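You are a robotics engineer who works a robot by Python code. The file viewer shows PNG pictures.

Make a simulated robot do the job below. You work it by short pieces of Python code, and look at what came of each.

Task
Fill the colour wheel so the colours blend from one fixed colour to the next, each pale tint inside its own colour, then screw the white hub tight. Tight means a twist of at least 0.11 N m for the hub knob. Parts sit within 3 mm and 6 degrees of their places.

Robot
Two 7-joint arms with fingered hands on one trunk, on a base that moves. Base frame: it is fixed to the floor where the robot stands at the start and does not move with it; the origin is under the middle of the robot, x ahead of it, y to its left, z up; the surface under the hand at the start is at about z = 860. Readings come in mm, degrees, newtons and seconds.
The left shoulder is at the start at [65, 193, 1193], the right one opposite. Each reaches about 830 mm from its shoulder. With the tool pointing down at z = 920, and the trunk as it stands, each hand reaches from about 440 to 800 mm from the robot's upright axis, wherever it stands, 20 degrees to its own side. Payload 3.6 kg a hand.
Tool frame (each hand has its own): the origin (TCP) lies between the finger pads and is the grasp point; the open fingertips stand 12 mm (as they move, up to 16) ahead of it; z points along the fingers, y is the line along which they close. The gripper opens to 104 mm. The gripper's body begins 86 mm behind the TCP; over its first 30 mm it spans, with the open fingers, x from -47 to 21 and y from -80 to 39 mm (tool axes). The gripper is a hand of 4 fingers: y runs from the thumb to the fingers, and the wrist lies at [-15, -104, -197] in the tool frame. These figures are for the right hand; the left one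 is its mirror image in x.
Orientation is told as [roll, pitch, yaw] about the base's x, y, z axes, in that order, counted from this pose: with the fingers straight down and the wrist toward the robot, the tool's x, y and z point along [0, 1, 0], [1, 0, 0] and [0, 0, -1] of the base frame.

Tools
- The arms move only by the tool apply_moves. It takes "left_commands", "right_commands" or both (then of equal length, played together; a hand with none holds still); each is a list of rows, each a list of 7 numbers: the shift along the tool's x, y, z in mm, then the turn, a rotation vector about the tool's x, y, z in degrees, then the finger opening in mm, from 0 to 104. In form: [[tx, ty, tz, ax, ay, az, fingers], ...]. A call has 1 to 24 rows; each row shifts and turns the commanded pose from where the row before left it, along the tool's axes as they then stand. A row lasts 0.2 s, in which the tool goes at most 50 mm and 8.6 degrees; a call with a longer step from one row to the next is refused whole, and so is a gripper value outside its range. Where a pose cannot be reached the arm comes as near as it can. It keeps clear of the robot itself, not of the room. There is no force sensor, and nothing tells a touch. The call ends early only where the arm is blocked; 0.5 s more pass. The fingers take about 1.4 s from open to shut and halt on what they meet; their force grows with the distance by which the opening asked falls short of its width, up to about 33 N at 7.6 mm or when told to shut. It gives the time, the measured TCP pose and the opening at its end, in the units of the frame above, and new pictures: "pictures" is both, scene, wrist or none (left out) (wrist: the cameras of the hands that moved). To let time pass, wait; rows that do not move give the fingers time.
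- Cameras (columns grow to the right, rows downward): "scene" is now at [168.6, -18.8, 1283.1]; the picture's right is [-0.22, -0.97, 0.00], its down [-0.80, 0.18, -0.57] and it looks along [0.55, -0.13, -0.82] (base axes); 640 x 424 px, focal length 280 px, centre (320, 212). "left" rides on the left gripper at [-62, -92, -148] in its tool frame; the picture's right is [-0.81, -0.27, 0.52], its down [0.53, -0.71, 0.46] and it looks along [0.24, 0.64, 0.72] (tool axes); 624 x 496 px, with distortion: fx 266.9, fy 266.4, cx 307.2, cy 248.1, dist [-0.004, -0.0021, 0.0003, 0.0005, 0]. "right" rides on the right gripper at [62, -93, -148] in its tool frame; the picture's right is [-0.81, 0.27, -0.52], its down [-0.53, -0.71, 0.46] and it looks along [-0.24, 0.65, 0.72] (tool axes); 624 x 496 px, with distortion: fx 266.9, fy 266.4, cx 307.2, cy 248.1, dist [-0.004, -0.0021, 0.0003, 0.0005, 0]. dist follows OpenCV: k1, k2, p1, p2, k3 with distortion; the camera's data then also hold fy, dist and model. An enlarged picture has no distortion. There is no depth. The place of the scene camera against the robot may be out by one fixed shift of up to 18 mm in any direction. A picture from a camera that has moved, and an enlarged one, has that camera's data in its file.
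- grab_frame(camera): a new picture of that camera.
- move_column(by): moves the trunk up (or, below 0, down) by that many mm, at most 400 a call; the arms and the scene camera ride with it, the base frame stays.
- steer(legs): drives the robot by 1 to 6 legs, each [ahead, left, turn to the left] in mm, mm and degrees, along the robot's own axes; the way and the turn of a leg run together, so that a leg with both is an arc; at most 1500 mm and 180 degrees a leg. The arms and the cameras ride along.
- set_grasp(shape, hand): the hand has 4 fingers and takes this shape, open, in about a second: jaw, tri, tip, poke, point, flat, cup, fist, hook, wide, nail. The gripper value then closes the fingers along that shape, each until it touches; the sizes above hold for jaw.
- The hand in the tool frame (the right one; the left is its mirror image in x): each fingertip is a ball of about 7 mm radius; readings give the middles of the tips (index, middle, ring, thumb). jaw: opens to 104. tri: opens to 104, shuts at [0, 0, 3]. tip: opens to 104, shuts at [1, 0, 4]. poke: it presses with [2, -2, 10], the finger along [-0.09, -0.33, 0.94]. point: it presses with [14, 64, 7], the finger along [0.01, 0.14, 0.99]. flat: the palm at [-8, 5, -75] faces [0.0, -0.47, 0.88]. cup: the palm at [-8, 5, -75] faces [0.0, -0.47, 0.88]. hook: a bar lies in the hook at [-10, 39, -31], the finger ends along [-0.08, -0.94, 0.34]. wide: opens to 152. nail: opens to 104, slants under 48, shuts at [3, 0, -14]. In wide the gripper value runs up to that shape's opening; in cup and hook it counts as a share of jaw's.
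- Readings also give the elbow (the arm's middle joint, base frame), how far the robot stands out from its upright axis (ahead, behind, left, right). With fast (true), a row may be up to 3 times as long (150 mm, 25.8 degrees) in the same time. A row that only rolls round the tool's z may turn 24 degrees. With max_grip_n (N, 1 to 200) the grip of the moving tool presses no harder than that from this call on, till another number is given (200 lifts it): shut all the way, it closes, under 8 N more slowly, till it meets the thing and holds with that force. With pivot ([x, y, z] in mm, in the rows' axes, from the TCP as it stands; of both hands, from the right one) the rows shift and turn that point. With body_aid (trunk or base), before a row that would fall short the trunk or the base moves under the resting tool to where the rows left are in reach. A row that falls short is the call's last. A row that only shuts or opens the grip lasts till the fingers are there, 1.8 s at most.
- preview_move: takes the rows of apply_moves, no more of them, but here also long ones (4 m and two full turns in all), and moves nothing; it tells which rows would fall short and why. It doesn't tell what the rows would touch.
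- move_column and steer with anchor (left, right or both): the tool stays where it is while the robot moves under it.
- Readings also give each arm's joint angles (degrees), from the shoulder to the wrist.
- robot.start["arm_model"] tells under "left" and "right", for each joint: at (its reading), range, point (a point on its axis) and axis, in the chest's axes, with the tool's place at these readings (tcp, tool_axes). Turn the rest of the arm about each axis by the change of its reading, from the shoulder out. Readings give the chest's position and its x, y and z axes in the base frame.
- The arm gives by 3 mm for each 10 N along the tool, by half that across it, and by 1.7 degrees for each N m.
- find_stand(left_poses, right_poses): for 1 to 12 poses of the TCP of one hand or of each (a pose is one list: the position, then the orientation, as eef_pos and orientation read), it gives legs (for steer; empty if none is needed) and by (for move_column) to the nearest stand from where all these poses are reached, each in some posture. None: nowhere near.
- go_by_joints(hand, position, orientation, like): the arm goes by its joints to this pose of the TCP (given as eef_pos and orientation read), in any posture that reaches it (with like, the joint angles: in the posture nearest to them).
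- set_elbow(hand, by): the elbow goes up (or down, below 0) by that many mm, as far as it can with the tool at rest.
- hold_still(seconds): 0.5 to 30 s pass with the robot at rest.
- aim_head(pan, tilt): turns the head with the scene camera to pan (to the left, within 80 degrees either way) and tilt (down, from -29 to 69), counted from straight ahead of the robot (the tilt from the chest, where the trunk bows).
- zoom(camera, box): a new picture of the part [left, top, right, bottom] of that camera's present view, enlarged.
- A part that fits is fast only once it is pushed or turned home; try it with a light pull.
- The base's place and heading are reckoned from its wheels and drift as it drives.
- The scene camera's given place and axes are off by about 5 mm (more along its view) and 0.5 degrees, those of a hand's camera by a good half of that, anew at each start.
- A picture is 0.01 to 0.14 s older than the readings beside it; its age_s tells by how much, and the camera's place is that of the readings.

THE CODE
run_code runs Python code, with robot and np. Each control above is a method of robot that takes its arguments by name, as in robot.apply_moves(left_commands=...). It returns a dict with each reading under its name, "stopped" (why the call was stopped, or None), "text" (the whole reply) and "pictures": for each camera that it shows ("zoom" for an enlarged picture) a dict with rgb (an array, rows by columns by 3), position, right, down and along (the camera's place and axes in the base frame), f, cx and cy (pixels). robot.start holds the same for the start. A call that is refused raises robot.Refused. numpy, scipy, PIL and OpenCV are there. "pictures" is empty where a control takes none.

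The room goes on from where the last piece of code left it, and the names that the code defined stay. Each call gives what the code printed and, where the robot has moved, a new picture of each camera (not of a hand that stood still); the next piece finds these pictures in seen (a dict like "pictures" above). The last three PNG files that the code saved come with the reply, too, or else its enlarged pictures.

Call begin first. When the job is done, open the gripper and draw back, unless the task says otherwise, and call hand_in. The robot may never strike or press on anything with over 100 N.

Request:
begin()

```text
The code runs in /workdir/runs/start0.
clock: 0.0
left_eef_pos: [579.8, 41.8, 1070.5]
left_orientation: [-0.1, 0.1, 0.0]
left_width: 103.5
left_shape: jaw
left_fingertips: [[-6.4, 59.1, 2.7], [11.8, 59.2, 4.8], [27.6, 60.5, 0.2], [-0.2, -58.6, 1.5]]
left_joint angles: [110.1, 25.8, -68.6, 97.7, -127.6, 94.3, -116.9]
left_elbow: [353.3, 305.1, 1175.0]
right_eef_pos: [418.5, -318.1, 1117.7]
right_orientation: [0.0, -0.1, 0.0]
right_width: 103.5
right_shape: jaw
right_fingertips: [[5.6, 57.2, 2.8], [-11.0, 59.2, 3.8], [-27.7, 58.8, 0.4], [0.6, -58.4, 2.5]]
right_joint angles: [68.6, 80.2, -11.4, 129.2, -101.2, 91.8, -139.5]
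right_elbow: [124.3, -502.0, 1169.3]
trunk travel left (down, up): [-425.0, 111.0]
robot x, y, heading: [2.2, -0.6, -0.2]
stands out: [656.0, 260.0, 375.0, 571.0]
chest position: [46.7, -0.4, 1201.3]
chest axes: [[0.8987, 0.0, -0.4386], [0.0, 1.0, 0.0], [0.4386, 0.0, 0.8987]]
head pan, tilt: [-13.0, 55.4]
at 0 s; pictures: scene, right, left
```

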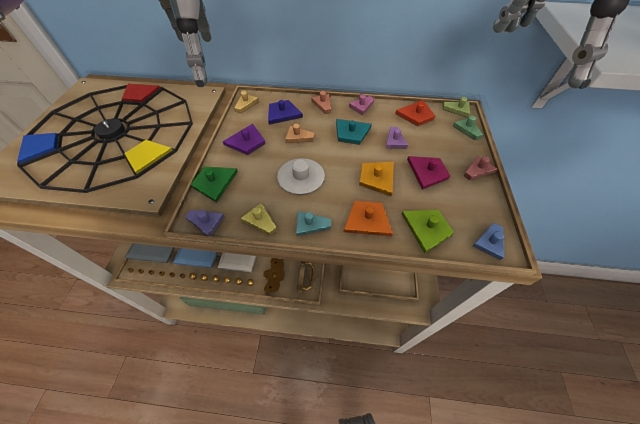

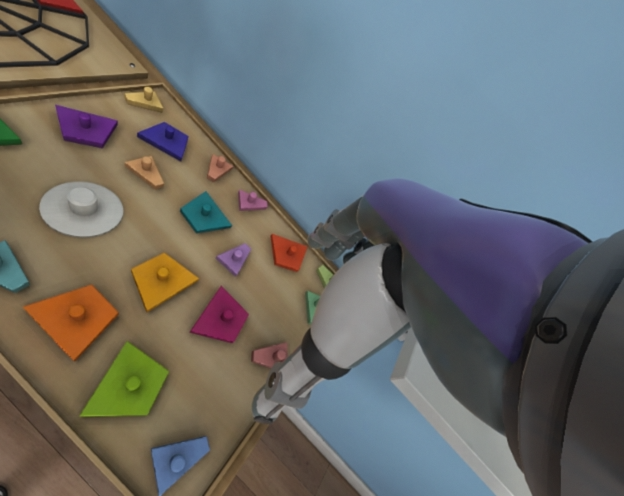

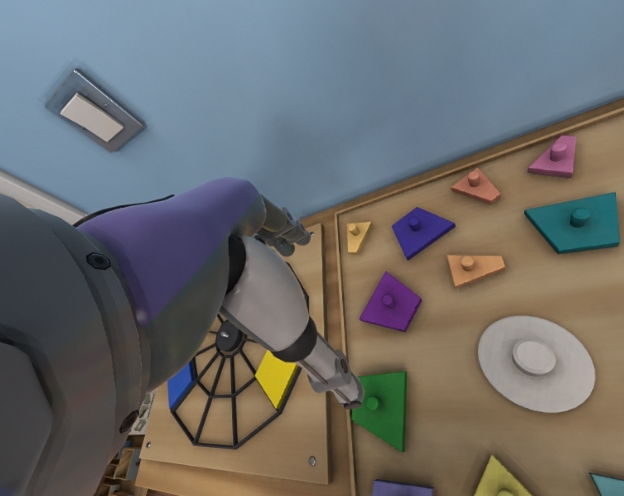

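```python
import PIL.Image as I
print(robot.start.keys())
for k,v in robot.start['pictures'].items():
    print(k,{a:b for a,b in v.items() if a!='rgb'})
print(robot.start['arm_model'])
for i,b in enumerate([[0,60,240,220],[160,70,360,270],[330,70,540,280]]):
    r=robot.zoom(camera='scene',box=b)
    z=r['pictures']['zoom']
    print(z['rgb'].shape,{a:b for a,b in z.items() if a!='rgb'})
    I.fromarray(z['rgb']).save(f'z{i}.png')
```

```text
dict_keys(['stopped', 'text', 'clock', 'left_eef_pos', 'left_orientation', 'left_width', 'left_shape', 'left_fingertips', 'left_joint angles', 'left_elbow', 'right_eef_pos', 'right_orientation', 'right_width', 'right_shape', 'right_fingertips', 'right_joint angles', 'right_elbow', 'trunk travel left (down, up)', 'robot x, y, heading', 'stands out', 'chest position', 'chest axes', 'head pan, tilt', 'pictures', 'arm_model'])
scene {'position': array([ 168.6,  -18.8, 1283.1]), 'right': array([-0.2243, -0.9745,  0.    ]), 'down': array([-0.8022,  0.1846, -0.5678]), 'along': array([ 0.5533, -0.1274, -0.8232]), 'f': 279.6, 'cx': 320.0, 'cy': 212.0, 'age_s': 0.091}
right {'position': array([ 323.8, -258.2, 1264.6]), 'right': array([ 0.2746, -0.8106,  0.5173]), 'down': array([-0.7132, -0.5325, -0.4558]), 'along': array([ 0.6449, -0.2438, -0.7243]), 'f': 266.9, 'cx': 307.2, 'cy': 248.1, 'fy': 266.4, 'dist': array([-0.004 , -0.0021,  0.0003,  0.0005,  0.    ]), 'model': 'radial', 'age_s': 0.091}
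left {'position': array([ 488.2,  -20.4, 1217.9]), 'right': array([-0.2751, -0.8099, -0.518 ]), 'down': array([-0.7126,  0.5335, -0.4557]), 'along': array([ 0.6454,  0.2437, -0.7239]), 'f': 266.9, 'cx': 307.2, 'cy': 248.1, 'fy': 266.4, 'dist': array([-0.004 , -0.0021,  0.0003,  0.0005,  0.    ]), 'model': 'radial', 'age_s': 0.112}
{'left': {'at': [110.12, 25.81, -68.58, 97.73, -127.59, 94.26, -116.93], 'range': [[-66.0, 170.0], [-23.0, 147.0], [-147.0, 147.0], [2.0, 144.0], [-164.0, 164.0], [-115.0, 115.0], [-172.0, 172.0]], 'point': [[20.0, 124.6, 0.0], [20.0, 192.6, 0.0], [99.1, 233.4, 29.0], [291.2, 304.0, 110.7], [329.4, 231.4, 161.7], [356.6, 57.3, 247.2], [405.6, 57.3, 222.2]], 'axis': [[0.0, -1.0, 0.0], [-0.344, 0.0, 0.939], [-0.8453, -0.4354, -0.3097], [0.4696, -0.3287, -0.8194], [-0.139, 0.889, -0.4363], [0.4045, 0.4531, 0.7944], [-0.8911, -0.0001, 0.4538]], 'slides': [False, False, False, False, False, False, False], 'tcp': [537.0, 42.3, 115.7], 'tool_axes': [[-0.0001, 1.0, -0.0001], [0.8987, 0.0002, 0.4386], [0.4386, 0.0, -0.8987]]}, 'right': {'at': [68.63, 80.18, -11.42, 129.21, -101.21, 91.77, -139.54], 'range': [[-66.0, 170.0], [-23.0, 147.0], [-147.0, 147.0], [2.0, 144.0], [-164.0, 164.0], [-115.0, 115.0], [-172.0, 172.0]], 'point': [[20.0, -124.6, 0.0], [20.0, -192.6, 0.0], [34.9, -284.8, -5.8], [85.3, -499.1, 5.2], [128.0, -460.9, 83.0], [190.1, -333.8, 218.4], [239.1, -333.8, 193.5]], 'axis': [[0.0, -1.0, 0.0], [-0.3644, 0.0, -0.9312], [0.1588, -0.9854, -0.0621], [-0.8273, -0.1671, 0.5363], [0.3171, 0.6491, 0.6915], [-0.2939, 0.7605, -0.5791], [0.8914, -0.0005, -0.4532]], 'slides': [False, False, False, False, False, False, False], 'tcp': [370.6, -318.9, 87.1], 'tool_axes': [[0.0002, 1.0, -0.0007], [0.8984, 0.0001, 0.4392], [0.4392, -0.0007, -0.8984]]}}
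(424, 640, 3) {'position': array([ 168.6,  -18.8, 1283.1]), 'right': array([-0.2243, -0.9745,  0.    ]), 'down': array([-0.8022,  0.1846, -0.5678]), 'along': array([ 0.5533, -0.1274, -0.8232]), 'f': 741.0, 'cx': 848.0, 'cy': 402.8, 'age_s': 0.091}
(424, 640, 3) {'position': array([ 168.6,  -18.8, 1283.1]), 'right': array([-0.2243, -0.9745,  0.    ]), 'down': array([-0.8022,  0.1846, -0.5678]), 'along': array([ 0.5533, -0.1274, -0.8232]), 'f': 592.8, 'cx': 447.2, 'cy': 301.0, 'age_s': 0.091}
(424, 640, 3) {'position': array([ 168.6,  -18.8, 1283.1]), 'right': array([-0.2243, -0.9745,  0.    ]), 'down': array([-0.8022,  0.1846, -0.5678]), 'along': array([ 0.5533, -0.1274, -0.8232]), 'f': 564.6, 'cx': 87.8, 'cy': 286.7, 'age_s': 0.091}
at 0 s; pictures: z0.png, z1.png, z2.png
```

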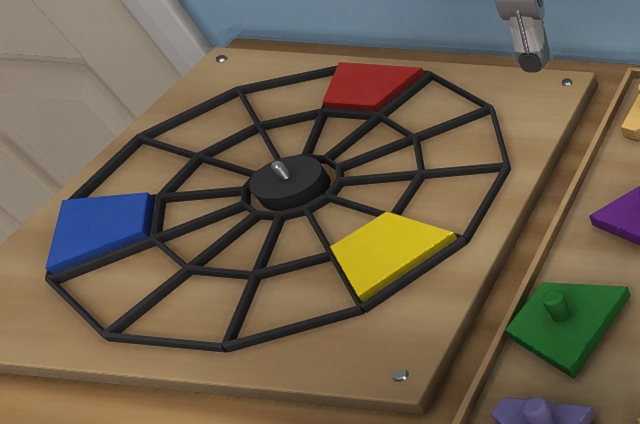

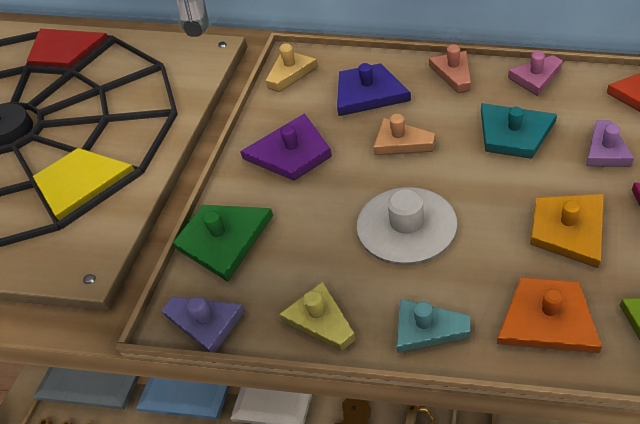

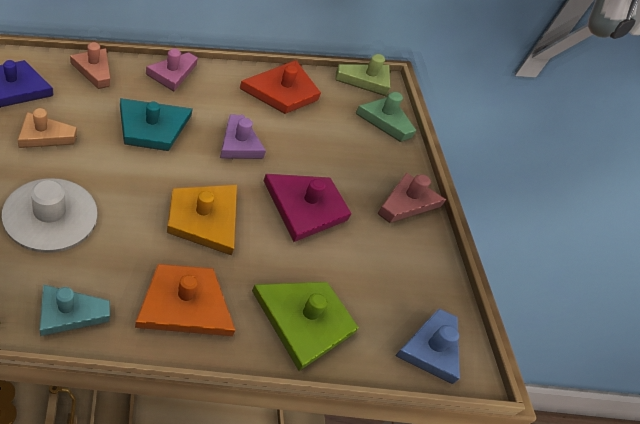

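```python
import cv2, PIL.Image as I
from scipy.spatial.transform import Rotation as Rot
def proj(c,P):
    P=np.asarray(P,float); d=P-c['position']
    x=d@c['right']; y=d@c['down']; z=d@c['along']
    x=x/z;y=y/z
    if 'dist' in c and c['dist'] is not None:
        k1,k2,p1,p2,k3=c['dist']; r2=x*x+y*y
        g=1+k1*r2+k2*r2*r2+k3*r2**3
        x,y=x*g+2*p1*x*y+p2*(r2+2*x*x), y*g+p1*(r2+2*y*y)+2*p2*x*y
    u=c['cx']+c['f']*x; v=c['cy']+c.get('fy',c['f'])*y
    u=np.where(z>0,u,-1e4)
    return np.stack([u,v],-1)
def ray(c,uv):
    uv=np.asarray(uv,float)
    x=(uv[...,0]-c['cx'])/c['f']; y=(uv[...,1]-c['cy'])/c.get('fy',c['f'])
    if 'dist' in c and c['dist'] is not None:
        k1,k2,p1,p2,k3=c['dist']; x0,y0=x.copy(),y.copy()
        for _ in range(5):
            r2=x*x+y*y; g=1+k1*r2+k2*r2*r2+k3*r2**3
            x,y=(x0-2*p1*x*y-p2*(r2+2*x*x))/g,(y0-p1*(r2+2*y*y)-2*p2*x*y)/g
    return x[...,None]*c['right']+y[...,None]*c['down']+c['along']
def onz(c,uv,z):
    d=ray(c,uv); t=(z-c['position'][2])/d[...,2]
    return c['position']+t[...,None]*d
def ortho(c,x0,x1,y0,y1,z,s=1.0,grid=50):
    # image: up = +x, left = +y
    H=int((x1-x0)*s);W=int((y1-y0)*s)
    X=x1-(np.arange(H)+.5)/s; Y=y1-(np.arange(W)+.5)/s
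    P=np.stack([np.repeat(X[:,None],W,1),np.repeat(Y[None],H,0),np.full((H,W),z)],-1)
    uv=proj(c,P).astype(np.float32)-0.5
    im=cv2.remap(c['rgb'],uv[...,0],uv[...,1],cv2.INTER_CUBIC)
    if grid:
        im=im.copy()
        for x in np.arange(np.ceil(x0/grid)*grid,x1,grid):
            r=int((x1-x)*s); cv2.line(im,(0,r),(8,r),(255,255,255),1); cv2.putText(im,str(int(x)),(10,r+4),0,0.35,(255,255,255),1)
        for y in np.arange(np.ceil(y0/grid)*grid,y1,grid):
            r=int((y1-y)*s); cv2.line(im,(r,0),(r,8),(255,255,255),1); cv2.putText(im,str(int(y)),(r-10,20),0,0.35,(255,255,255),1)
    return im
def save(im,n): I.fromarray(im).save(n)
S0=robot.start['pictures']
save(ortho(S0['scene'],350,950,-500,650,860,1.0),'o0.png')
save(ortho(S0['left'],350,950,-500,650,860,1.0),'o1.png')
save(ortho(S0['right'],350,950,-500,650,860,1.0),'o2.png')
```

```text
at 0 s; pictures: o0.png, o1.png, o2.png
```

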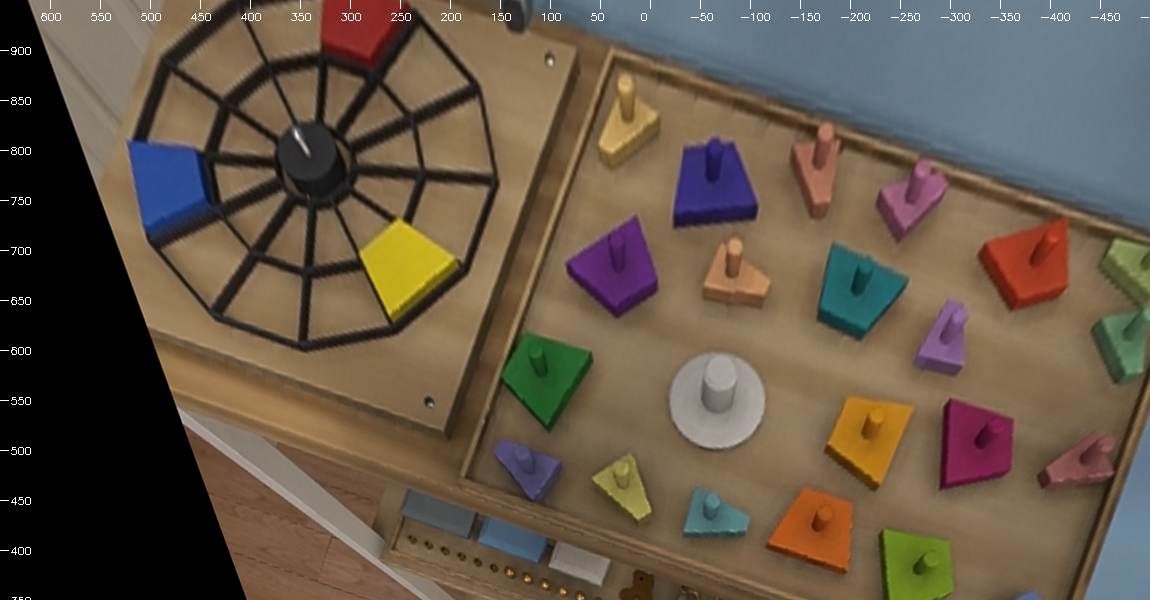

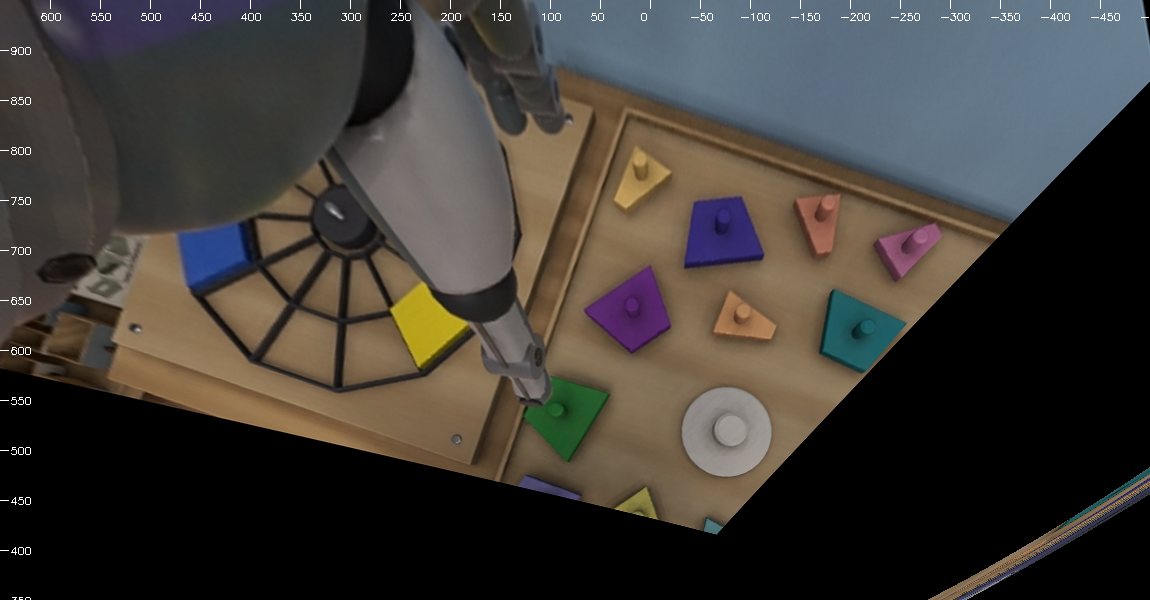

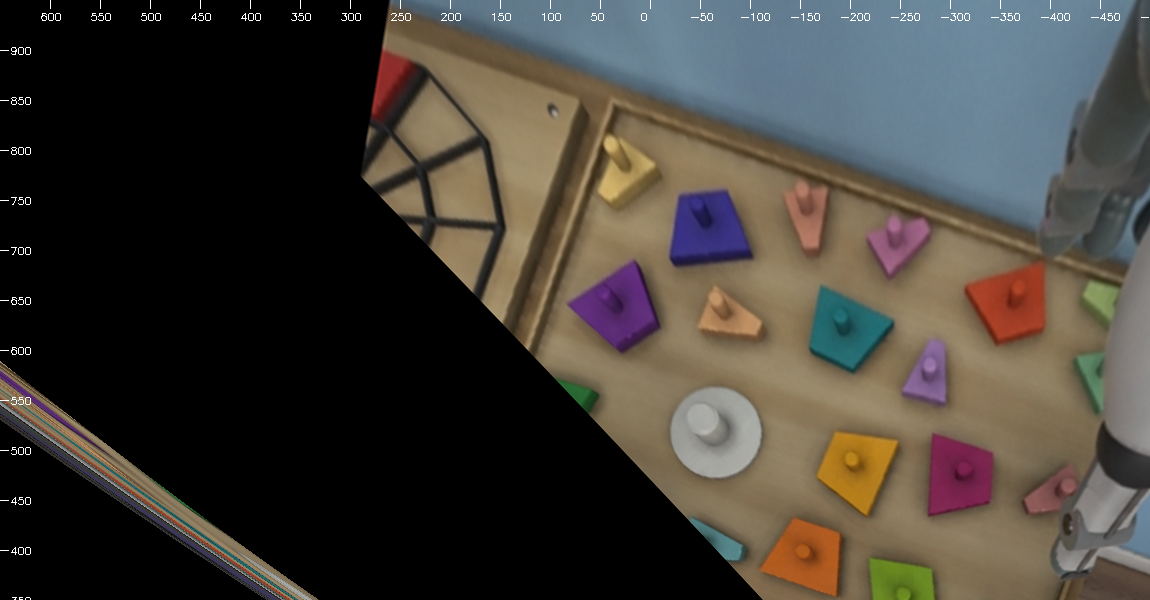

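```python
import time
def tri(obs):
    A=np.zeros((3,3));b=np.zeros(3)
    for c,uv in obs:
        d=ray(c,np.array(uv,float));d/=np.linalg.norm(d)
        M=np.eye(3)-np.outer(d,d);A+=M;b+=M@c['position']
    P=np.linalg.solve(A,b)
    return P,[np.round(proj(c,P)-uv,1) for c,uv in obs]
L,R_,Sc=S0['left'],S0['right'],S0['scene']
for n,a,b,c in [('hub top',(534,357),(82,196),(300,165)),('screw',(312,461),None,(152,201)),('screw2',None,(132,65),(215,91)),('purple knob',(388,300),(85,119),(245,133)),('tray corner',(336,212),(161,85),(238,87))]:
    o=[(cam,p) for cam,p in zip((L,R_,Sc),(a,b,c)) if p]
    print(n,tri(o), tri(o[:2]))
import os; print(os.cpu_count())
r=robot.aim_head(pan=20,tilt=50)
save(r['pictures']['scene']['rgb'],'a.png')
r=robot.aim_head(pan=0,tilt=69)
print(r['text'])
```

```text
hub top (array([514.89963634, -70.07509836, 912.43595539]), [array([-2.2,  1. ]), array([-0. , -8.4]), array([4.6, 4.3])]) (array([513.91737697, -72.69862588, 899.56555074]), [array([0.4, 3.1]), array([ 2.3, -0.6])])
screw (array([509.27890566, 184.88187139, 897.47236749]), [array([-10.2,   3.2]), array([7.9, 1.3])]) (array([509.27890566, 184.88187139, 897.47236749]), [array([-10.2,   3.2]), array([7.9, 1.3])])
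screw2 (array([818.04053635,  83.14115957, 889.99666037]), [array([ 0.2, -6.6]), array([2.7, 4.6])]) (array([818.04053635,  83.14115957, 889.99666037]), [array([ 0.2, -6.6]), array([2.7, 4.6])])
purple knob (array([624.14284673,  16.5863152 , 910.11190234]), [array([-3.9,  0.7]), array([-1.3, -8.1]), array([6.1, 4.8])]) (array([626.0155672 ,  14.59708646, 897.0431317 ]), [array([0.1, 2. ]), array([ 1.8, -0.4])])
tray corner (array([812.50420582,  22.22184944, 894.41093192]), [array([-3. ,  0.3]), array([-0.5, -6.3]), array([5.2, 4.9])]) (array([815.8841169 ,  19.45379132, 883.58807413]), [array([0.4, 1.7]), array([ 1.2, -0.9])])
2
clock: 2.6
left_eef_pos: [579.8, 41.8, 1070.5]
left_orientation: [-0.1, 0.1, 0.0]
left_width: 103.5
left_shape: jaw
left_fingertips: [[-6.4, 59.1, 2.7], [11.8, 59.2, 4.8], [27.6, 60.5, 0.2], [-0.2, -58.6, 1.5]]
left_joint angles: [110.1, 25.8, -68.6, 97.7, -127.6, 94.3, -116.9]
left_elbow: [353.3, 305.1, 1175.0]
right_eef_pos: [418.5, -318.1, 1117.7]
right_orientation: [0.0, -0.1, 0.0]
right_width: 103.5
right_shape: jaw
right_fingertips: [[5.6, 57.2, 2.8], [-11.0, 59.2, 3.8], [-27.7, 58.8, 0.4], [0.6, -58.4, 2.5]]
right_joint angles: [68.6, 80.2, -11.4, 129.2, -101.2, 91.8, -139.5]
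right_elbow: [124.3, -502.0, 1169.3]
trunk travel left (down, up): [-425.0, 111.0]
robot x, y, heading: [2.2, -0.6, -0.2]
stands out: [656.0, 260.0, 375.0, 571.0]
chest position: [46.7, -0.4, 1201.3]
chest axes: [[0.8987, 0.0, -0.4386], [0.0, 1.0, 0.0], [0.4386, 0.0, 0.8987]]
head pan, tilt: [0.0, 68.7]
at 3 s; pictures: scene, a.png
```

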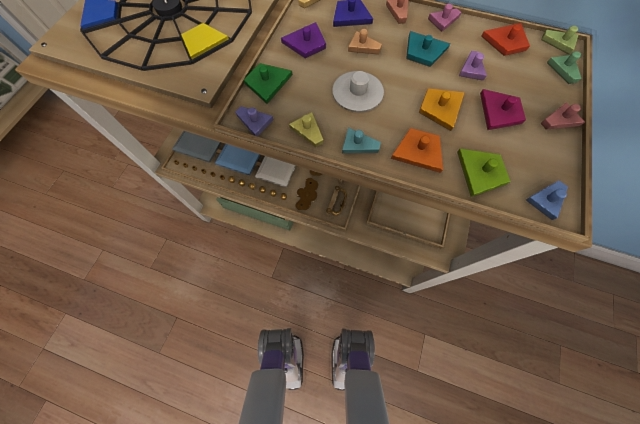

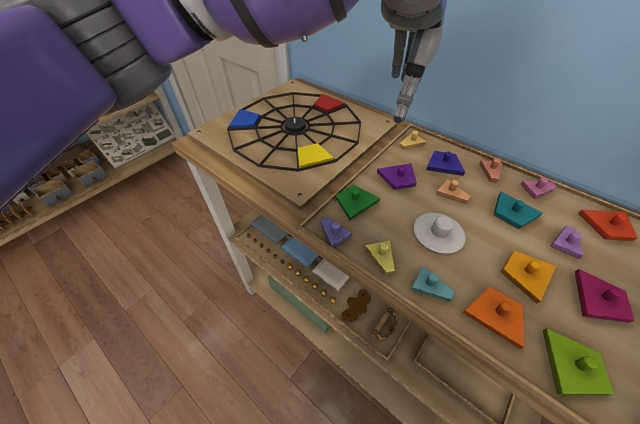

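```python
from scipy.optimize import least_squares
AM=robot.start['arm_model']
R0=np.array([[0,1,0],[1,0,0],[0,0,-1.]]).T
def rpy2R(o): return Rot.from_euler('xyz',o,degrees=True).as_matrix()@R0
def R2rpy(R): return Rot.from_matrix(R@R0.T).as_euler('xyz',degrees=True)
def rod(a,t):
    K=np.array([[0,-a[2],a[1]],[a[2],0,-a[0]],[-a[1],a[0],0]]);return np.eye(3)+np.sin(t)*K+(1-np.cos(t))*K@K
MD={h:dict(at=np.array(AM[h]['at']),pt=np.array(AM[h]['point']),ax=np.array([np.array(a)/np.linalg.norm(a) for a in AM[h]['axis']]),rng=np.array(AM[h]['range']),tcp=np.array(AM[h]['tcp']),T=np.array(AM[h]['tool_axes']).T) for h in AM}
def fk(h,q,jac=False):
    m=MD[h];R=np.eye(3);t=np.zeros(3);axs=[];pts=[]
    for i in range(7):
        axs.append(R@m['ax'][i]);pts.append(R@m['pt'][i]+t)
        Ri=rod(m['ax'][i],np.radians(q[i]-m['at'][i]))
        t=t+R@(m['pt'][i]-Ri@m['pt'][i]);R=R@Ri
    p=R@m['tcp']+t;Rt=R@m['T']
    if jac:
        axs=np.array(axs);pts=np.array(pts)
        J=np.vstack([np.cross(axs,p-pts).T,axs.T*200])*np.pi/180
        return p,Rt,J,pts
    return p,Rt
def ik(h,p,R,q0,ch,marg=4,it=60):
    cp,cR=ch; p=cR.T@(np.array(p,float)-cp);R=cR.T@R
    m=MD[h];lo=m['rng'][:,0]+marg;hi=m['rng'][:,1]-marg
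    q=np.clip(np.array(q0,float),lo,hi)
    for k in range(it):
        pp,RR,J,_=fk(h,q,True)
        e=np.r_[p-pp,Rot.from_matrix(R@RR.T).as_rotvec()*200]
        if np.linalg.norm(e)<0.5: break
        free=np.ones(7,bool)
        for _ in range(3):
            Jf=J*free
            dq=Jf.T@np.linalg.solve(Jf@Jf.T+0.05*np.eye(6),e)
            bad=((q<=lo+1e-6)&(dq<0))|((q>=hi-1e-6)&(dq>0))
            if not bad.any():break
            free&=~bad
        dq*=min(1,15/max(1e-9,abs(dq).max()))
        q=np.clip(q+dq,lo,hi)
    return q,np.linalg.norm(e)
st=robot.start
ch=(np.array(st['chest position']),np.array(st['chest axes']).T)
t0=time.time()
for x in (450,550,650,730):
  for y in (-200,-50,100,250,400,550):
    q0,e=ik('left',[x,y,895],rpy2R([0,0,0]),MD['left']['at'],ch)
    if e>1:
        q0,e=ik('left',[x,y,895],rpy2R([0,0,-45]),MD['left']['at'],ch); c=-45
    else: c=0
    if e>1: print(x,y,'no');continue
    out=[]
    for s in (-1,1):
        q=q0;a=c
        while abs(a)<300:
            q2,e=ik('left',[x,y,895],rpy2R([0,0,a+s*10]),q,ch)
            if e>1:break
            q=q2;a+=s*10
        out.append(a)
    print(x,y,out,np.round(q0))
print(time.time()-t0)
```

```text
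450 -200 [-70, 20] [  95.  -11.  -89.   85. -148.   96.  -88.]
450 -50 [-70, 280] [  92.   17.  -86.  114. -149.   98.  -89.]
450 100 [-60, 300] [  87.   46.  -80.  130. -149.   88.  -99.]
450 250 [-30, 300] [  81.   74.  -73.  130. -141.   65. -115.]
450 400 [-10, 300] [  78.   91.  -72.  115. -122.   40. -141.]
450 550 [-65, 35] [ -39.  133.  -27.   57. -130.  -67. -125.]
550 -200 [-50, 10] [  98.  -14.  -85.   62. -146.   81. -102.]
550 -50 [-50, 80] [  95.   14.  -82.   93. -146.   85. -102.]
550 100 [-40, 150] [  91.   39.  -77.  108. -144.   78. -111.]
550 250 [-30, 300] [  86.   60.  -71.  108. -135.   63. -127.]
550 400 [-10, 150] [  84.   73.  -69.   94. -115.   47. -153.]
550 550 no
650 -200 no
650 -50 [-40, 40] [  98.    5.  -79.   63. -142.   71. -118.]
650 100 [-30, 80] [  95.   28.  -75.   80. -138.   68. -125.]
650 250 [-20, 100] [  92.   45.  -71.   80. -129.   58. -141.]
650 400 [0, 90] [  95.   54.  -74.   64. -108.   48. -168.]
650 550 no
730 -200 no
730 -50 no
730 100 [-10, 40] [ 100.   14.  -73.   46. -132.   57. -142.]
730 250 [0, 50] [  98.   28.  -70.   47. -121.   52. -160.]
730 400 no
730 550 no
2.1936419010162354
at 3 s; pictures: none, as the robot has not moved
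```

```python
ims=[]
for pan,tilt in [(-70,40),(70,40),(-40,15)]:
    r=robot.aim_head(pan=pan,tilt=tilt)
    save(r['pictures']['scene']['rgb'],f'h{pan}.png'); ims.append(r['pictures']['scene'])
    print({a:b for a,b in r['pictures']['scene'].items() if a!='rgb'})
r=robot.aim_head(pan=-13,tilt=55)
```

```text
{'position': array([ 121.6,  -95.4, 1308.2]), 'right': array([-0.9396, -0.3423,  0.    ]), 'down': array([-0.2199,  0.6038, -0.7662]), 'along': array([ 0.2623, -0.7199, -0.6426]), 'f': 279.6, 'cx': 320.0, 'cy': 212.0, 'age_s': 0.099}
{'position': array([ 121.6,   95.3, 1308.1]), 'right': array([ 0.9392, -0.3433,  0.    ]), 'down': array([-0.2209, -0.6044, -0.7655]), 'along': array([ 0.2628,  0.719 , -0.6434]), 'f': 279.6, 'cx': 320.0, 'cy': 212.0, 'age_s': 0.088}
{'position': array([ 174.4,  -73.4, 1356. ]), 'right': array([-0.6421, -0.7666,  0.    ]), 'down': array([-0.198 ,  0.1659, -0.9661]), 'along': array([ 0.7406, -0.6203, -0.2583]), 'f': 279.6, 'cx': 320.0, 'cy': 212.0, 'age_s': 0.095}
at 11 s; pictures: scene, h-70.png, h70.png, h-40.png
```

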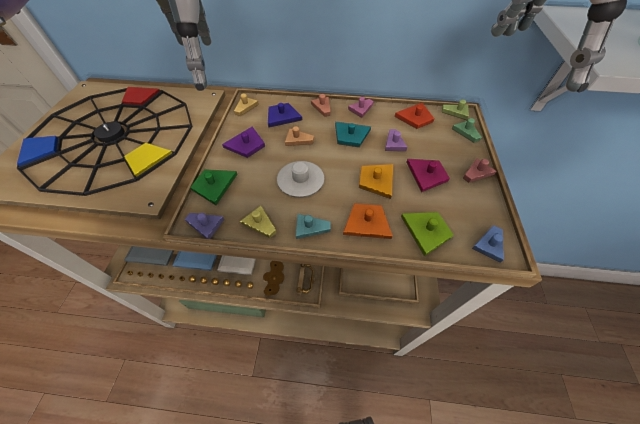

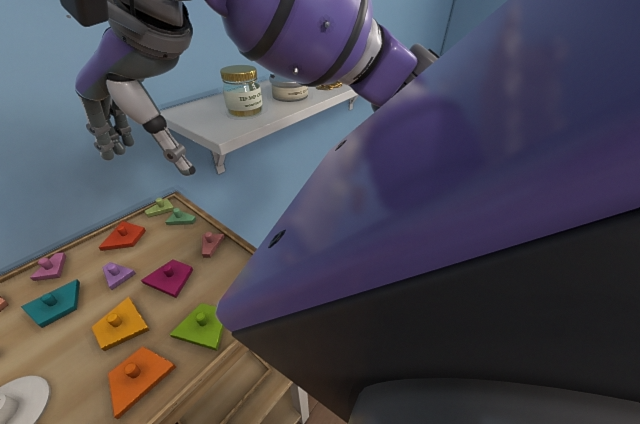

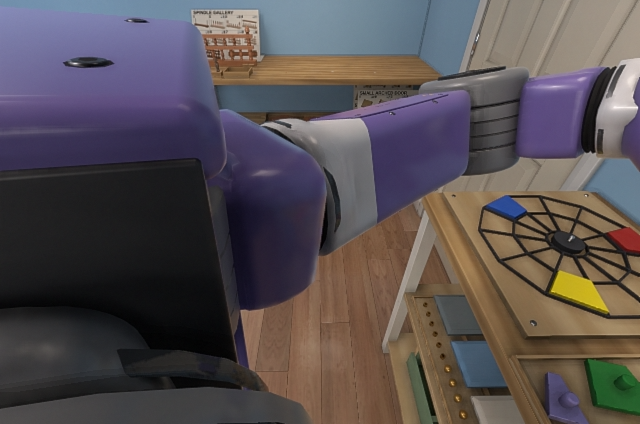

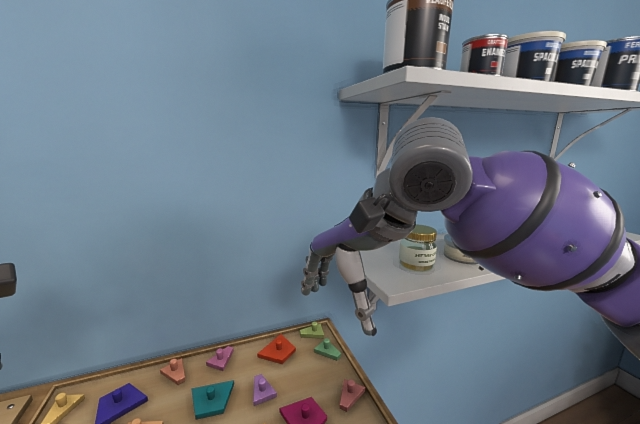

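```python
r=robot.steer(legs=[[0,0,-18.8]])
print(r['text'])
ST=r
def pose(h,r=None):
    r=r or ST
    return np.array(r[h+'_eef_pos'],float),rpy2R(r[h+'_orientation'])
def chest(r=None):
    r=r or ST
    return (np.array(r['chest position']),np.array(r['chest axes']).T)
def base(r=None):
    r=r or ST
    x,y,a=r['robot x, y, heading'];return np.array([x,y,0.]),Rot.from_euler('z',a,degrees=True).as_matrix(),a
bp,bR,ba=base();cp,cR=chest()
for q in ([0,20,0,60,0,0,0],[10,15,0,30,0,0,0],[-20,20,0,90,0,0,0],[20,15,0,10,0,0,0]):
    p,R,J,pts=fk('right',q,True)
    f=lambda p:np.round(bR.T@(cR@p+cp-bp))
    print(q,f(p),f(pts[3]),f(pts[5]),R2rpy(bR.T@cR@R).round())
```

```text
clock: 12.3
left_eef_pos: [563.3, -143.6, 1070.2]
left_orientation: [-0.1, 0.0, -18.4]
left_width: 103.5
left_shape: jaw
left_fingertips: [[-6.4, 59.1, 2.7], [11.8, 59.2, 4.8], [27.6, 60.5, 0.2], [-0.2, -58.6, 1.5]]
left_joint angles: [110.1, 25.8, -68.6, 97.7, -127.6, 94.3, -116.9]
left_elbow: [434.6, 175.6, 1172.4]
right_eef_pos: [294.2, -434.4, 1116.7]
right_orientation: [0.0, 0.0, -18.4]
right_width: 103.5
right_shape: jaw
right_fingertips: [[5.6, 57.2, 2.8], [-11.0, 59.2, 3.8], [-27.7, 58.8, 0.4], [0.6, -58.4, 2.5]]
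right_joint angles: [68.6, 80.2, -11.4, 129.2, -101.2, 91.7, -139.5]
right_elbow: [-37.8, -514.2, 1166.7]
trunk travel left (down, up): [-425.0, 111.0]
robot x, y, heading: [0.3, 0.3, -18.4]
stands out: [656.0, 260.0, 375.0, 571.0]
chest position: [45.2, -15.1, 1202.2]
chest axes: [[0.8522, -0.2852, -0.4387], [0.3173, 0.9483, -0.0002], [0.4161, -0.139, 0.8986]]
head pan, tilt: [-13.0, 55.0]
[0, 20, 0, 60, 0, 0, 0] [ 199. -392.  472.] [ -37. -300.  917.] [ 104. -358.  671.] [-18.   4.   8.]
[10, 15, 0, 30, 0, 0, 0] [  73. -382.  399.] [  10. -274.  896.] [  54. -342.  618.] [-16.  23.  -2.]
[-20, 20, 0, 90, 0, 0, 0] [ 180. -308.  558.] [-126. -300.  969.] [  54. -310.  743.] [-14.  -5.  16.]
[20, 15, 0, 10, 0, 0, 0] [  35. -392.  393.] [  62. -274.  891.] [  54. -349.  611.] [-18.  32.  -8.]
at 12 s; pictures: scene, right, left
```

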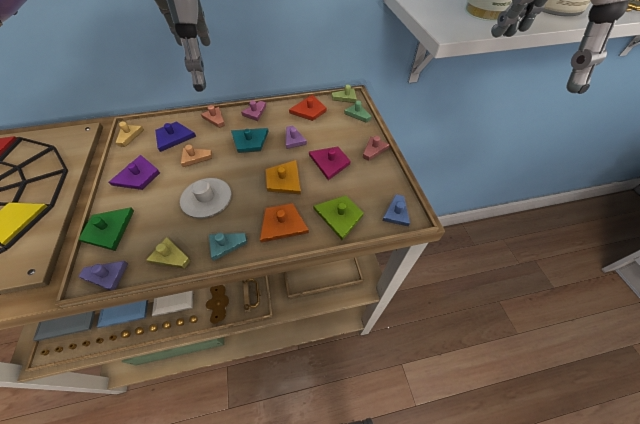

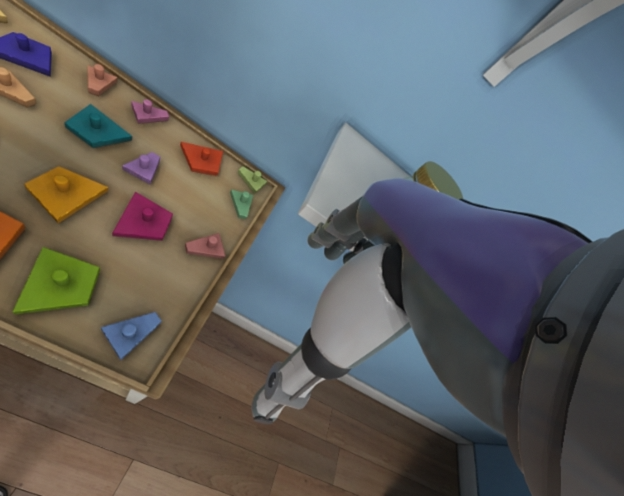

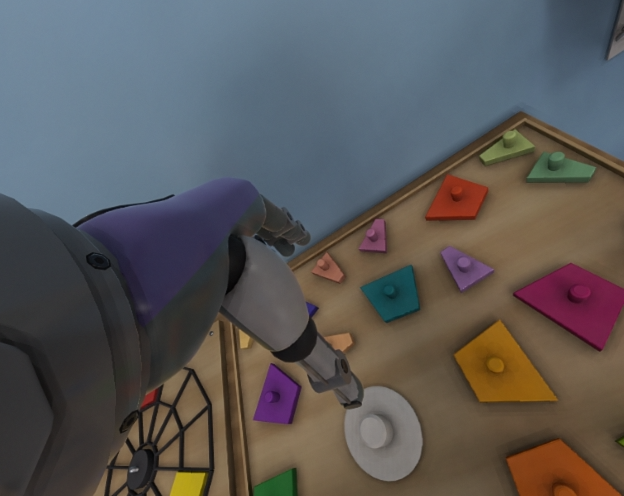

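```python
def upd(r):
    global ST
    ST=r
    if r.get('stopped'): print('STOPPED:',r['stopped'])
    return r
def mkrows(p0,Ra,p1,Rb,w,step=40,astep=8,rv=None):
    if rv is None: rv=Rot.from_matrix(Rb@Ra.T).as_rotvec()   # world
    n=int(max(1,np.ceil(np.linalg.norm(p1-p0)/step),np.ceil(np.degrees(np.linalg.norm(rv))/astep)))
    rows=[];R=Ra.copy();dR=Rot.from_rotvec(rv/n).as_matrix()
    for i in range(n):
        rows.append([float(v) for v in np.r_[R.T@((p1-p0)/n),np.degrees(R.T@rv/n),w]]);R=dR@R
    return rows
W={'left':104,'right':104}
def play(h,rows,**kw):
    r=None
    for i in range(0,len(rows),24):
        r=upd(robot.apply_moves(**{h+'_commands':rows[i:i+24]},pictures='none',**kw))
        if r.get('stopped'):break
    return r
def L2W(p):
    bp,bR,ba=base();return bR@np.array(p,float)+bp
def W2L(p):
    bp,bR,ba=base();return (np.array(p,float)-bp)@bR
def prev(h,p,R,rv=None):
    p0,Ra=pose(h);rows=mkrows(p0,Ra,np.array(p,float),R,W[h],step=60,astep=15,rv=rv)
    return robot.preview_move(**{h+'_commands':rows[:24]})
def go(h,p,R,w=None,step=40,astep=8,rv=None,**kw):
    if w is not None: W[h]=w
    p0,Ra=pose(h);p=np.array(p,float)
    r=play(h,mkrows(p0,Ra,p,R,W[h],step,astep,rv),**kw)
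    p1,R1=pose(h)
    e=np.linalg.norm(p1-p);ea=np.degrees(Rot.from_matrix(R@R1.T).magnitude())
    if e>3 or ea>1.5: print('miss',(p1-p).round(1),round(ea,1))
    return r
print(prev('right',L2W([250,-500,1130]),rpy2R([0,0,ba-45]))['text'])
```

```text
every row is in reach
right fingertips at the last pose, as now bent (base frame): [[112.0, -603.0, 1128.0], [97.0, -611.0, 1127.0], [82.0, -619.0, 1131.0], [54.0, -501.0, 1129.0]]
at 12 s; pictures: scene
```

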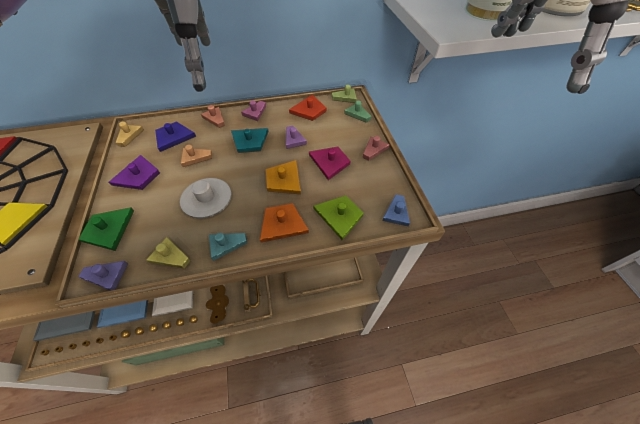

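```python
r=go('right',L2W([250,-500,1130]),rpy2R([0,0,ba-45]))
print(r['text'])
r=upd(robot.steer(legs=[[0,300,0]]))
r=upd(robot.aim_head(pan=15,tilt=50))
print(r['text'])
for s in ['tip','tri','nail']:
    r=upd(robot.set_grasp(shape=s,hand='left'));print(s,r['left_fingertips'],r['left_width'])
```

```text
clock: 14.2
left_eef_pos: [562.8, -144.1, 1070.4]
left_orientation: [-0.1, 0.0, -18.4]
left_width: 103.5
left_shape: jaw
left_fingertips: [[-6.4, 59.1, 2.7], [11.8, 59.2, 4.8], [27.6, 60.5, 0.2], [-0.2, -58.6, 1.5]]
left_joint angles: [110.2, 25.8, -68.5, 97.7, -127.6, 94.3, -116.9]
left_elbow: [433.8, 174.5, 1172.5]
right_eef_pos: [81.1, -553.0, 1130.7]
right_orientation: [0.3, 0.2, -63.9]
right_width: 103.8
right_shape: jaw
right_fingertips: [[5.6, 57.2, 2.8], [-11.0, 59.2, 3.8], [-27.7, 58.8, 0.4], [0.6, -58.4, 2.5]]
right_joint angles: [92.0, 136.2, -50.9, 132.0, -90.9, 69.6, -127.8]
right_elbow: [-248.5, -365.2, 1294.0]
right joints allow a turn about the tool's z of: [320.0, -30.0]
trunk travel left (down, up): [-425.0, 111.0]
robot x, y, heading: [0.3, 0.3, -18.4]
stands out: [656.0, 260.0, 375.0, 575.0]
chest position: [44.9, -15.4, 1201.9]
chest axes: [[0.852, -0.2854, -0.439], [0.3177, 0.9482, 0.0], [0.4162, -0.1395, 0.8985]]
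head pan, tilt: [-13.1, 55.0]
clock: 18.9
left_eef_pos: [659.2, 132.5, 1070.3]
left_orientation: [0.0, 0.1, -18.9]
left_width: 103.5
left_shape: jaw
left_fingertips: [[-6.4, 59.1, 2.7], [11.8, 59.2, 4.8], [27.6, 60.5, 0.2], [-0.2, -58.6, 1.5]]
left_joint angles: [110.2, 25.8, -68.6, 97.7, -127.6, 94.3, -116.9]
left_elbow: [532.7, 449.8, 1173.3]
right_eef_pos: [174.2, -275.1, 1131.1]
right_orientation: [-0.1, 0.2, -63.9]
right_width: 103.8
right_shape: jaw
right_fingertips: [[5.6, 57.2, 2.8], [-11.0, 59.2, 3.8], [-27.7, 58.8, 0.4], [0.6, -58.4, 2.5]]
right_joint angles: [91.9, 136.2, -50.8, 132.1, -90.9, 69.6, -127.8]
right_elbow: [-155.2, -82.1, 1296.6]
trunk travel left (down, up): [-425.0, 111.0]
robot x, y, heading: [97.6, 280.3, -18.8]
stands out: [656.0, 260.0, 375.0, 575.0]
chest position: [140.3, 263.7, 1201.7]
chest axes: [[0.8502, -0.2906, -0.4391], [0.3234, 0.9463, 0.0], [0.4155, -0.142, 0.8985]]
head pan, tilt: [15.0, 50.0]
tip [[-0.3, 55.7, 2.8], [9.2, -4.1, -43.2], [25.0, -6.7, -49.9], [-0.2, -58.6, 1.5]] 101.3
tri [[-7.9, 55.3, 4.2], [9.2, 55.0, 5.3], [24.4, -7.2, -54.4], [0.1, -59.7, 1.7]] 102.0
nail [[-0.9, 57.9, 2.5], [8.6, -3.0, -42.9], [24.4, -7.2, -54.4], [0.1, -59.7, 1.7]] 97.8
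at 22 s; pictures: scene, right, left
```

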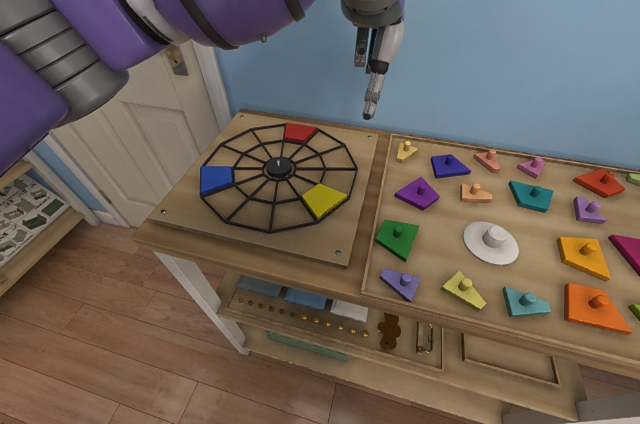

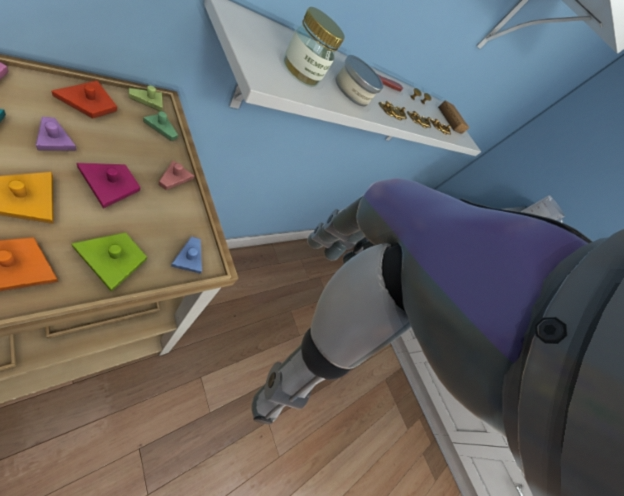

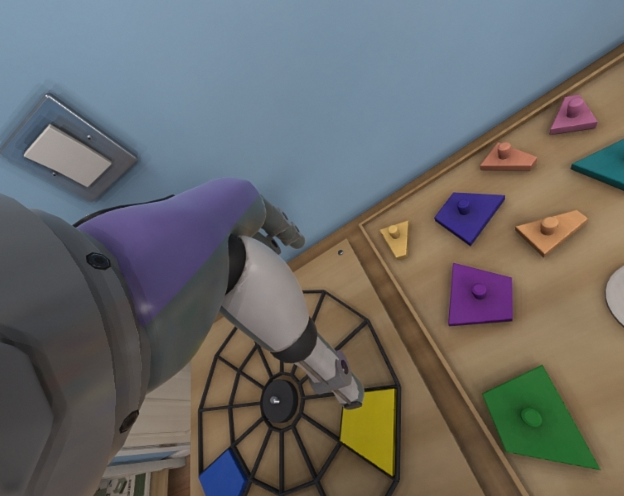

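```python
r=upd(robot.set_grasp(shape='tip',hand='left'))
bp,bR,ba=base()
print(prev('left',L2W([560,300,1030]),rpy2R([0,0,ba]))['text'])
r=go('left',L2W([560,300,1030]),rpy2R([0,0,ba]),w=30)
print(r['text'])
def zoom(cam,box):
    return robot.zoom(camera=cam,box=[float(b) for b in box])['pictures']['zoom']
def grab(cam): return robot.grab_frame(camera=cam)['pictures'][cam]
c=grab('left')
WC=np.array([715,297,880.])
uv=proj(c,WC);print(uv)
z=zoom('left',[uv[0]-78,uv[1]-62,uv[0]+78,uv[1]+62]);save(z['rgb'],'z0.png')
print({a:b for a,b in z.items() if a!='rgb'},z['rgb'].shape)
c=grab('scene');uv=proj(c,WC);print(uv)
z=zoom('scene',[uv[0]-53,uv[1]-35,uv[0]+53,uv[1]+35]);save(z['rgb'],'z1.png')
```

```text
every row is in reach
left fingertips at the last pose, as now bent (base frame): [[779.0, 363.0, 1028.0], [724.0, 393.0, 1077.0], [726.0, 409.0, 1085.0], [668.0, 402.0, 1028.0]]
clock: 26.5
left_eef_pos: [722.5, 382.8, 1029.7]
left_orientation: [-0.1, 0.1, -18.9]
left_width: 30.4
left_shape: tip
left_fingertips: [[-0.2, 20.6, 3.0], [8.8, -4.4, -47.0], [25.0, -6.9, -55.4], [0.2, -22.2, 3.4]]
left_joint angles: [98.7, 65.2, -61.8, 105.3, -116.3, 74.2, -141.7]
left_elbow: [452.8, 650.6, 1159.7]
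right_eef_pos: [174.1, -274.9, 1131.2]
right_orientation: [0.0, 0.2, -63.9]
right_width: 103.8
right_shape: jaw
right_fingertips: [[5.6, 57.2, 2.8], [-11.0, 59.2, 3.8], [-27.7, 58.8, 0.4], [0.6, -58.4, 2.5]]
right_joint angles: [91.9, 136.2, -50.9, 132.1, -90.9, 69.6, -127.9]
right_elbow: [-155.2, -82.1, 1296.6]
left joints allow a turn about the tool's z of: [20.0, -160.0]
trunk travel left (down, up): [-425.0, 111.0]
robot x, y, heading: [97.6, 280.3, -18.8]
stands out: [607.0, 260.0, 538.0, 575.0]
chest position: [140.3, 263.8, 1201.8]
chest axes: [[0.8502, -0.2907, -0.439], [0.3235, 0.9462, -0.0001], [0.4154, -0.142, 0.8985]]
head pan, tilt: [15.0, 50.0]
[438.53208753 289.92336273]
{'position': array([ 615.3,  352.9, 1177.7]), 'right': array([-0.5231, -0.6781, -0.5163]), 'down': array([-0.5026,  0.7347, -0.4557]), 'along': array([ 0.6883,  0.0211, -0.7251]), 'f': 1063.2, 'cx': -212.3, 'cy': 81.0, 'age_s': 0.096} (497, 624, 3)
[281.81373964 177.67819074]
at 26 s; pictures: scene, left, z0.png, z1.png
```

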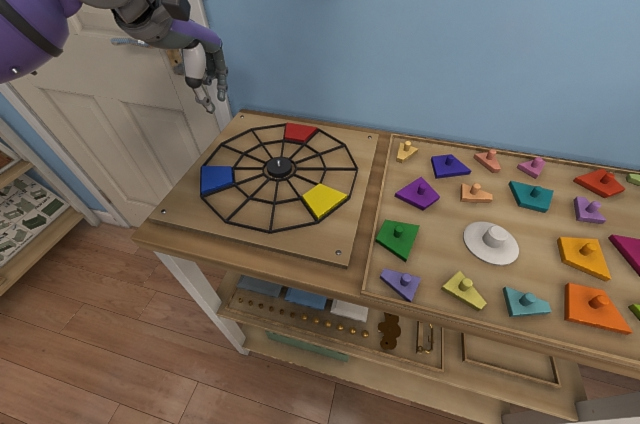

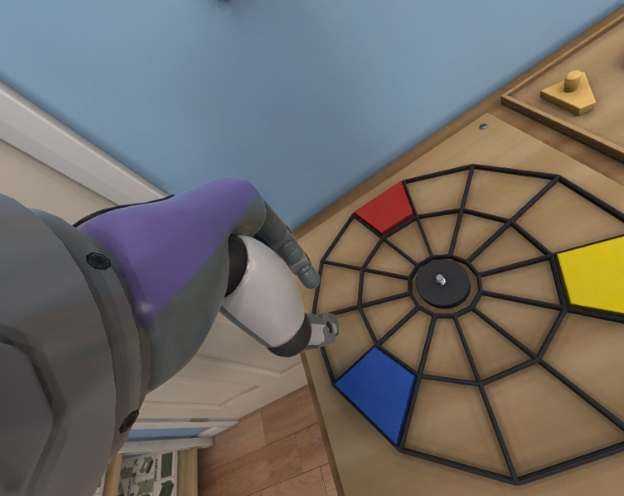

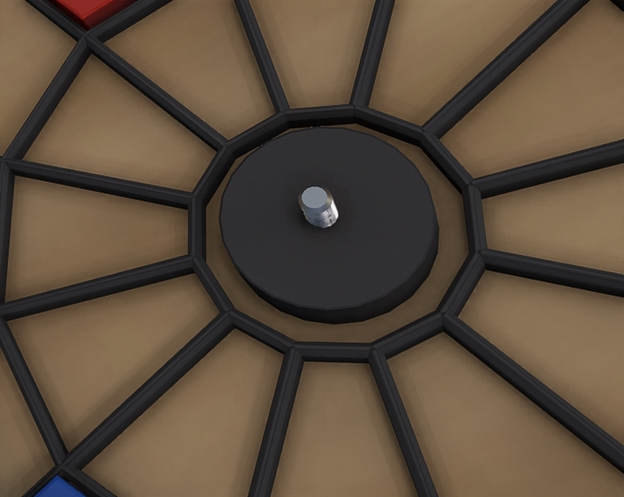

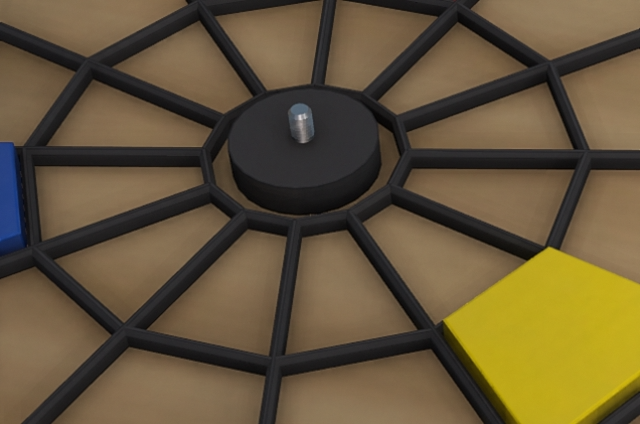

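```python
def snap(cam,P=None,rad=None,box=None):
    """zoomed picture round world point P (radius rad mm), with the hand pose attached"""
    if box is None:
        c=grab(cam);H,Wd=c['rgb'].shape[:2]
        a=np.linspace(0,2*np.pi,24)
        uv=proj(c,np.array(P)+rad*np.stack([np.cos(a),np.sin(a),0*a],-1))
        lo=np.clip(uv.min(0),0,[Wd,H]);hi=np.clip(uv.max(0),0,[Wd,H])
        s=max((hi-lo)[0]/Wd,(hi-lo)[1]/H,1/6.);s=min(s,1)
        m=(lo+hi)/2;hs=np.array([Wd,H])*s/2
        m=np.clip(m,hs,np.array([Wd,H])-hs)
        box=[*(m-hs),*(m+hs)]
    z=dict(zoom(cam,box));z['cam']=cam;z['hand']=pose('left');z['base']=base();z['head']=ST['head pan, tilt'];z['chest']=chest()
    return z
CAL=[]
for (x,y,zz,yaw) in [(560,300,1030,0),(600,330,1080,0),(520,260,980,0),(560,300,1030,40),(500,320,1030,80),(480,300,1060,110),(520,300,980,70),(560,240,1000,20),(600,260,1020,-15)]:
    p=L2W([x,y,zz]);R=rpy2R([0,0,ba+yaw])
    t=prev('left',p,R)['text']
    if not t.startswith('every'): print(x,y,zz,yaw,t);continue
    r=go('left',p,R); r=upd(robot.hold_still(seconds=0.5))
    z=snap('left',WC,185);CAL.append(z)
    hp,hR=z['hand']
    print(x,y,zz,yaw,W2L(hp).round(1),r['left_orientation'],r['left_joint angles'],'cam in tool',((z['position']-hp)@hR).round(1),(z['along']@hR).round(4),r['left_elbow'])
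m=np.vstack([np.hstack([cv2.resize(z['rgb'],(416,330)) for z in (CAL+CAL)[i:i+3]]) for i in (0,3,6)])
save(m,'m.png')
```

```text
miss [ 3.5 -1.  -0.6] 0.1
560 300 1030 0 [ 563.6  300.  1029.6] [0.0, 0.1, -18.9] [98.8, 65.0, -61.8, 104.6, -116.3, 74.1, -142.2] cam in tool [ -61.8  -94.  -146.2] [0.2452 0.6449 0.7239] [452.4, 644.0, 1161.9]
miss [-3.8  0.6 -1.6] 0.4
600 330 1080 0 [ 596.4  329.4 1078.4] [0.0, -0.4, -18.4] [105.3, 60.2, -59.6, 91.6, -112.9, 78.1, -152.0] cam in tool [ -61.4  -91.3 -149.3] [0.244  0.6444 0.7246] [471.3, 629.9, 1172.4]
miss [1.3 2.3 2.4] 0.1
520 260 980 0 [520.7 262.7 982.6] [-0.1, 0.1, -18.9] [91.7, 67.4, -63.6, 117.4, -124.0, 72.6, -130.0] cam in tool [ -63.2  -92.9 -148.9] [0.2432 0.6447 0.7248] [439.2, 659.7, 1141.2]
560 300 1030 40 [ 559.2  298.2 1028.8] [0.4, -0.2, 21.1] [100.0, 54.5, -62.8, 105.5, -133.5, 101.5, -101.6] cam in tool [ -63.3  -91.9 -149.3] [0.2401 0.6464 0.7243] [484.2, 602.6, 1148.3]
500 320 1030 80 [ 501.7  319.4 1031.2] [-0.2, 0.2, 61.0] [123.9, 54.7, -92.7, 106.8, -114.5, 115.3, -55.3] cam in tool [ -62.9  -94.  -147.5] [0.2441 0.6443 0.7248] [491.8, 603.8, 1213.2]
miss [ 2.  -0.5 -2.2] 0.2
480 300 1060 110 [ 482.2  300.1 1057.9] [-0.1, 0.2, 91.3] [142.3, 43.9, -115.8, 96.8, -86.8, 115.3, -24.8] cam in tool [ -59.7  -92.7 -148.7] [0.243  0.6448 0.7247] [494.8, 555.4, 1292.6]
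520 300 980 70 [517.5 300.  980.7] [0.4, 0.1, 51.4] [140.2, 47.8, -124.4, 106.7, -108.9, 92.3, -53.0] cam in tool [ -62.9  -93.5 -148. ] [0.2419 0.6443 0.7255] [495.2, 572.8, 1267.3]
560 240 1000 20 [ 559.6  241.4 1001.4] [0.1, -0.2, 1.2] [142.8, 51.8, -122.9, 110.1, -117.1, 66.7, -94.5] cam in tool [ -62.8  -91.2 -148. ] [0.2447 0.6448 0.7242] [483.0, 595.8, 1274.6]
600 260 1020 -15 [ 600.   260.3 1017.7] [0.1, 0.2, -34.0] [141.3, 55.7, -120.2, 94.0, -92.1, 45.7, -154.3] cam in tool [ -64.1  -92.8 -147.7] [0.2437 0.645  0.7243] [476.2, 613.1, 1260.6]
at 44 s; pictures: scene, left, m.png
```

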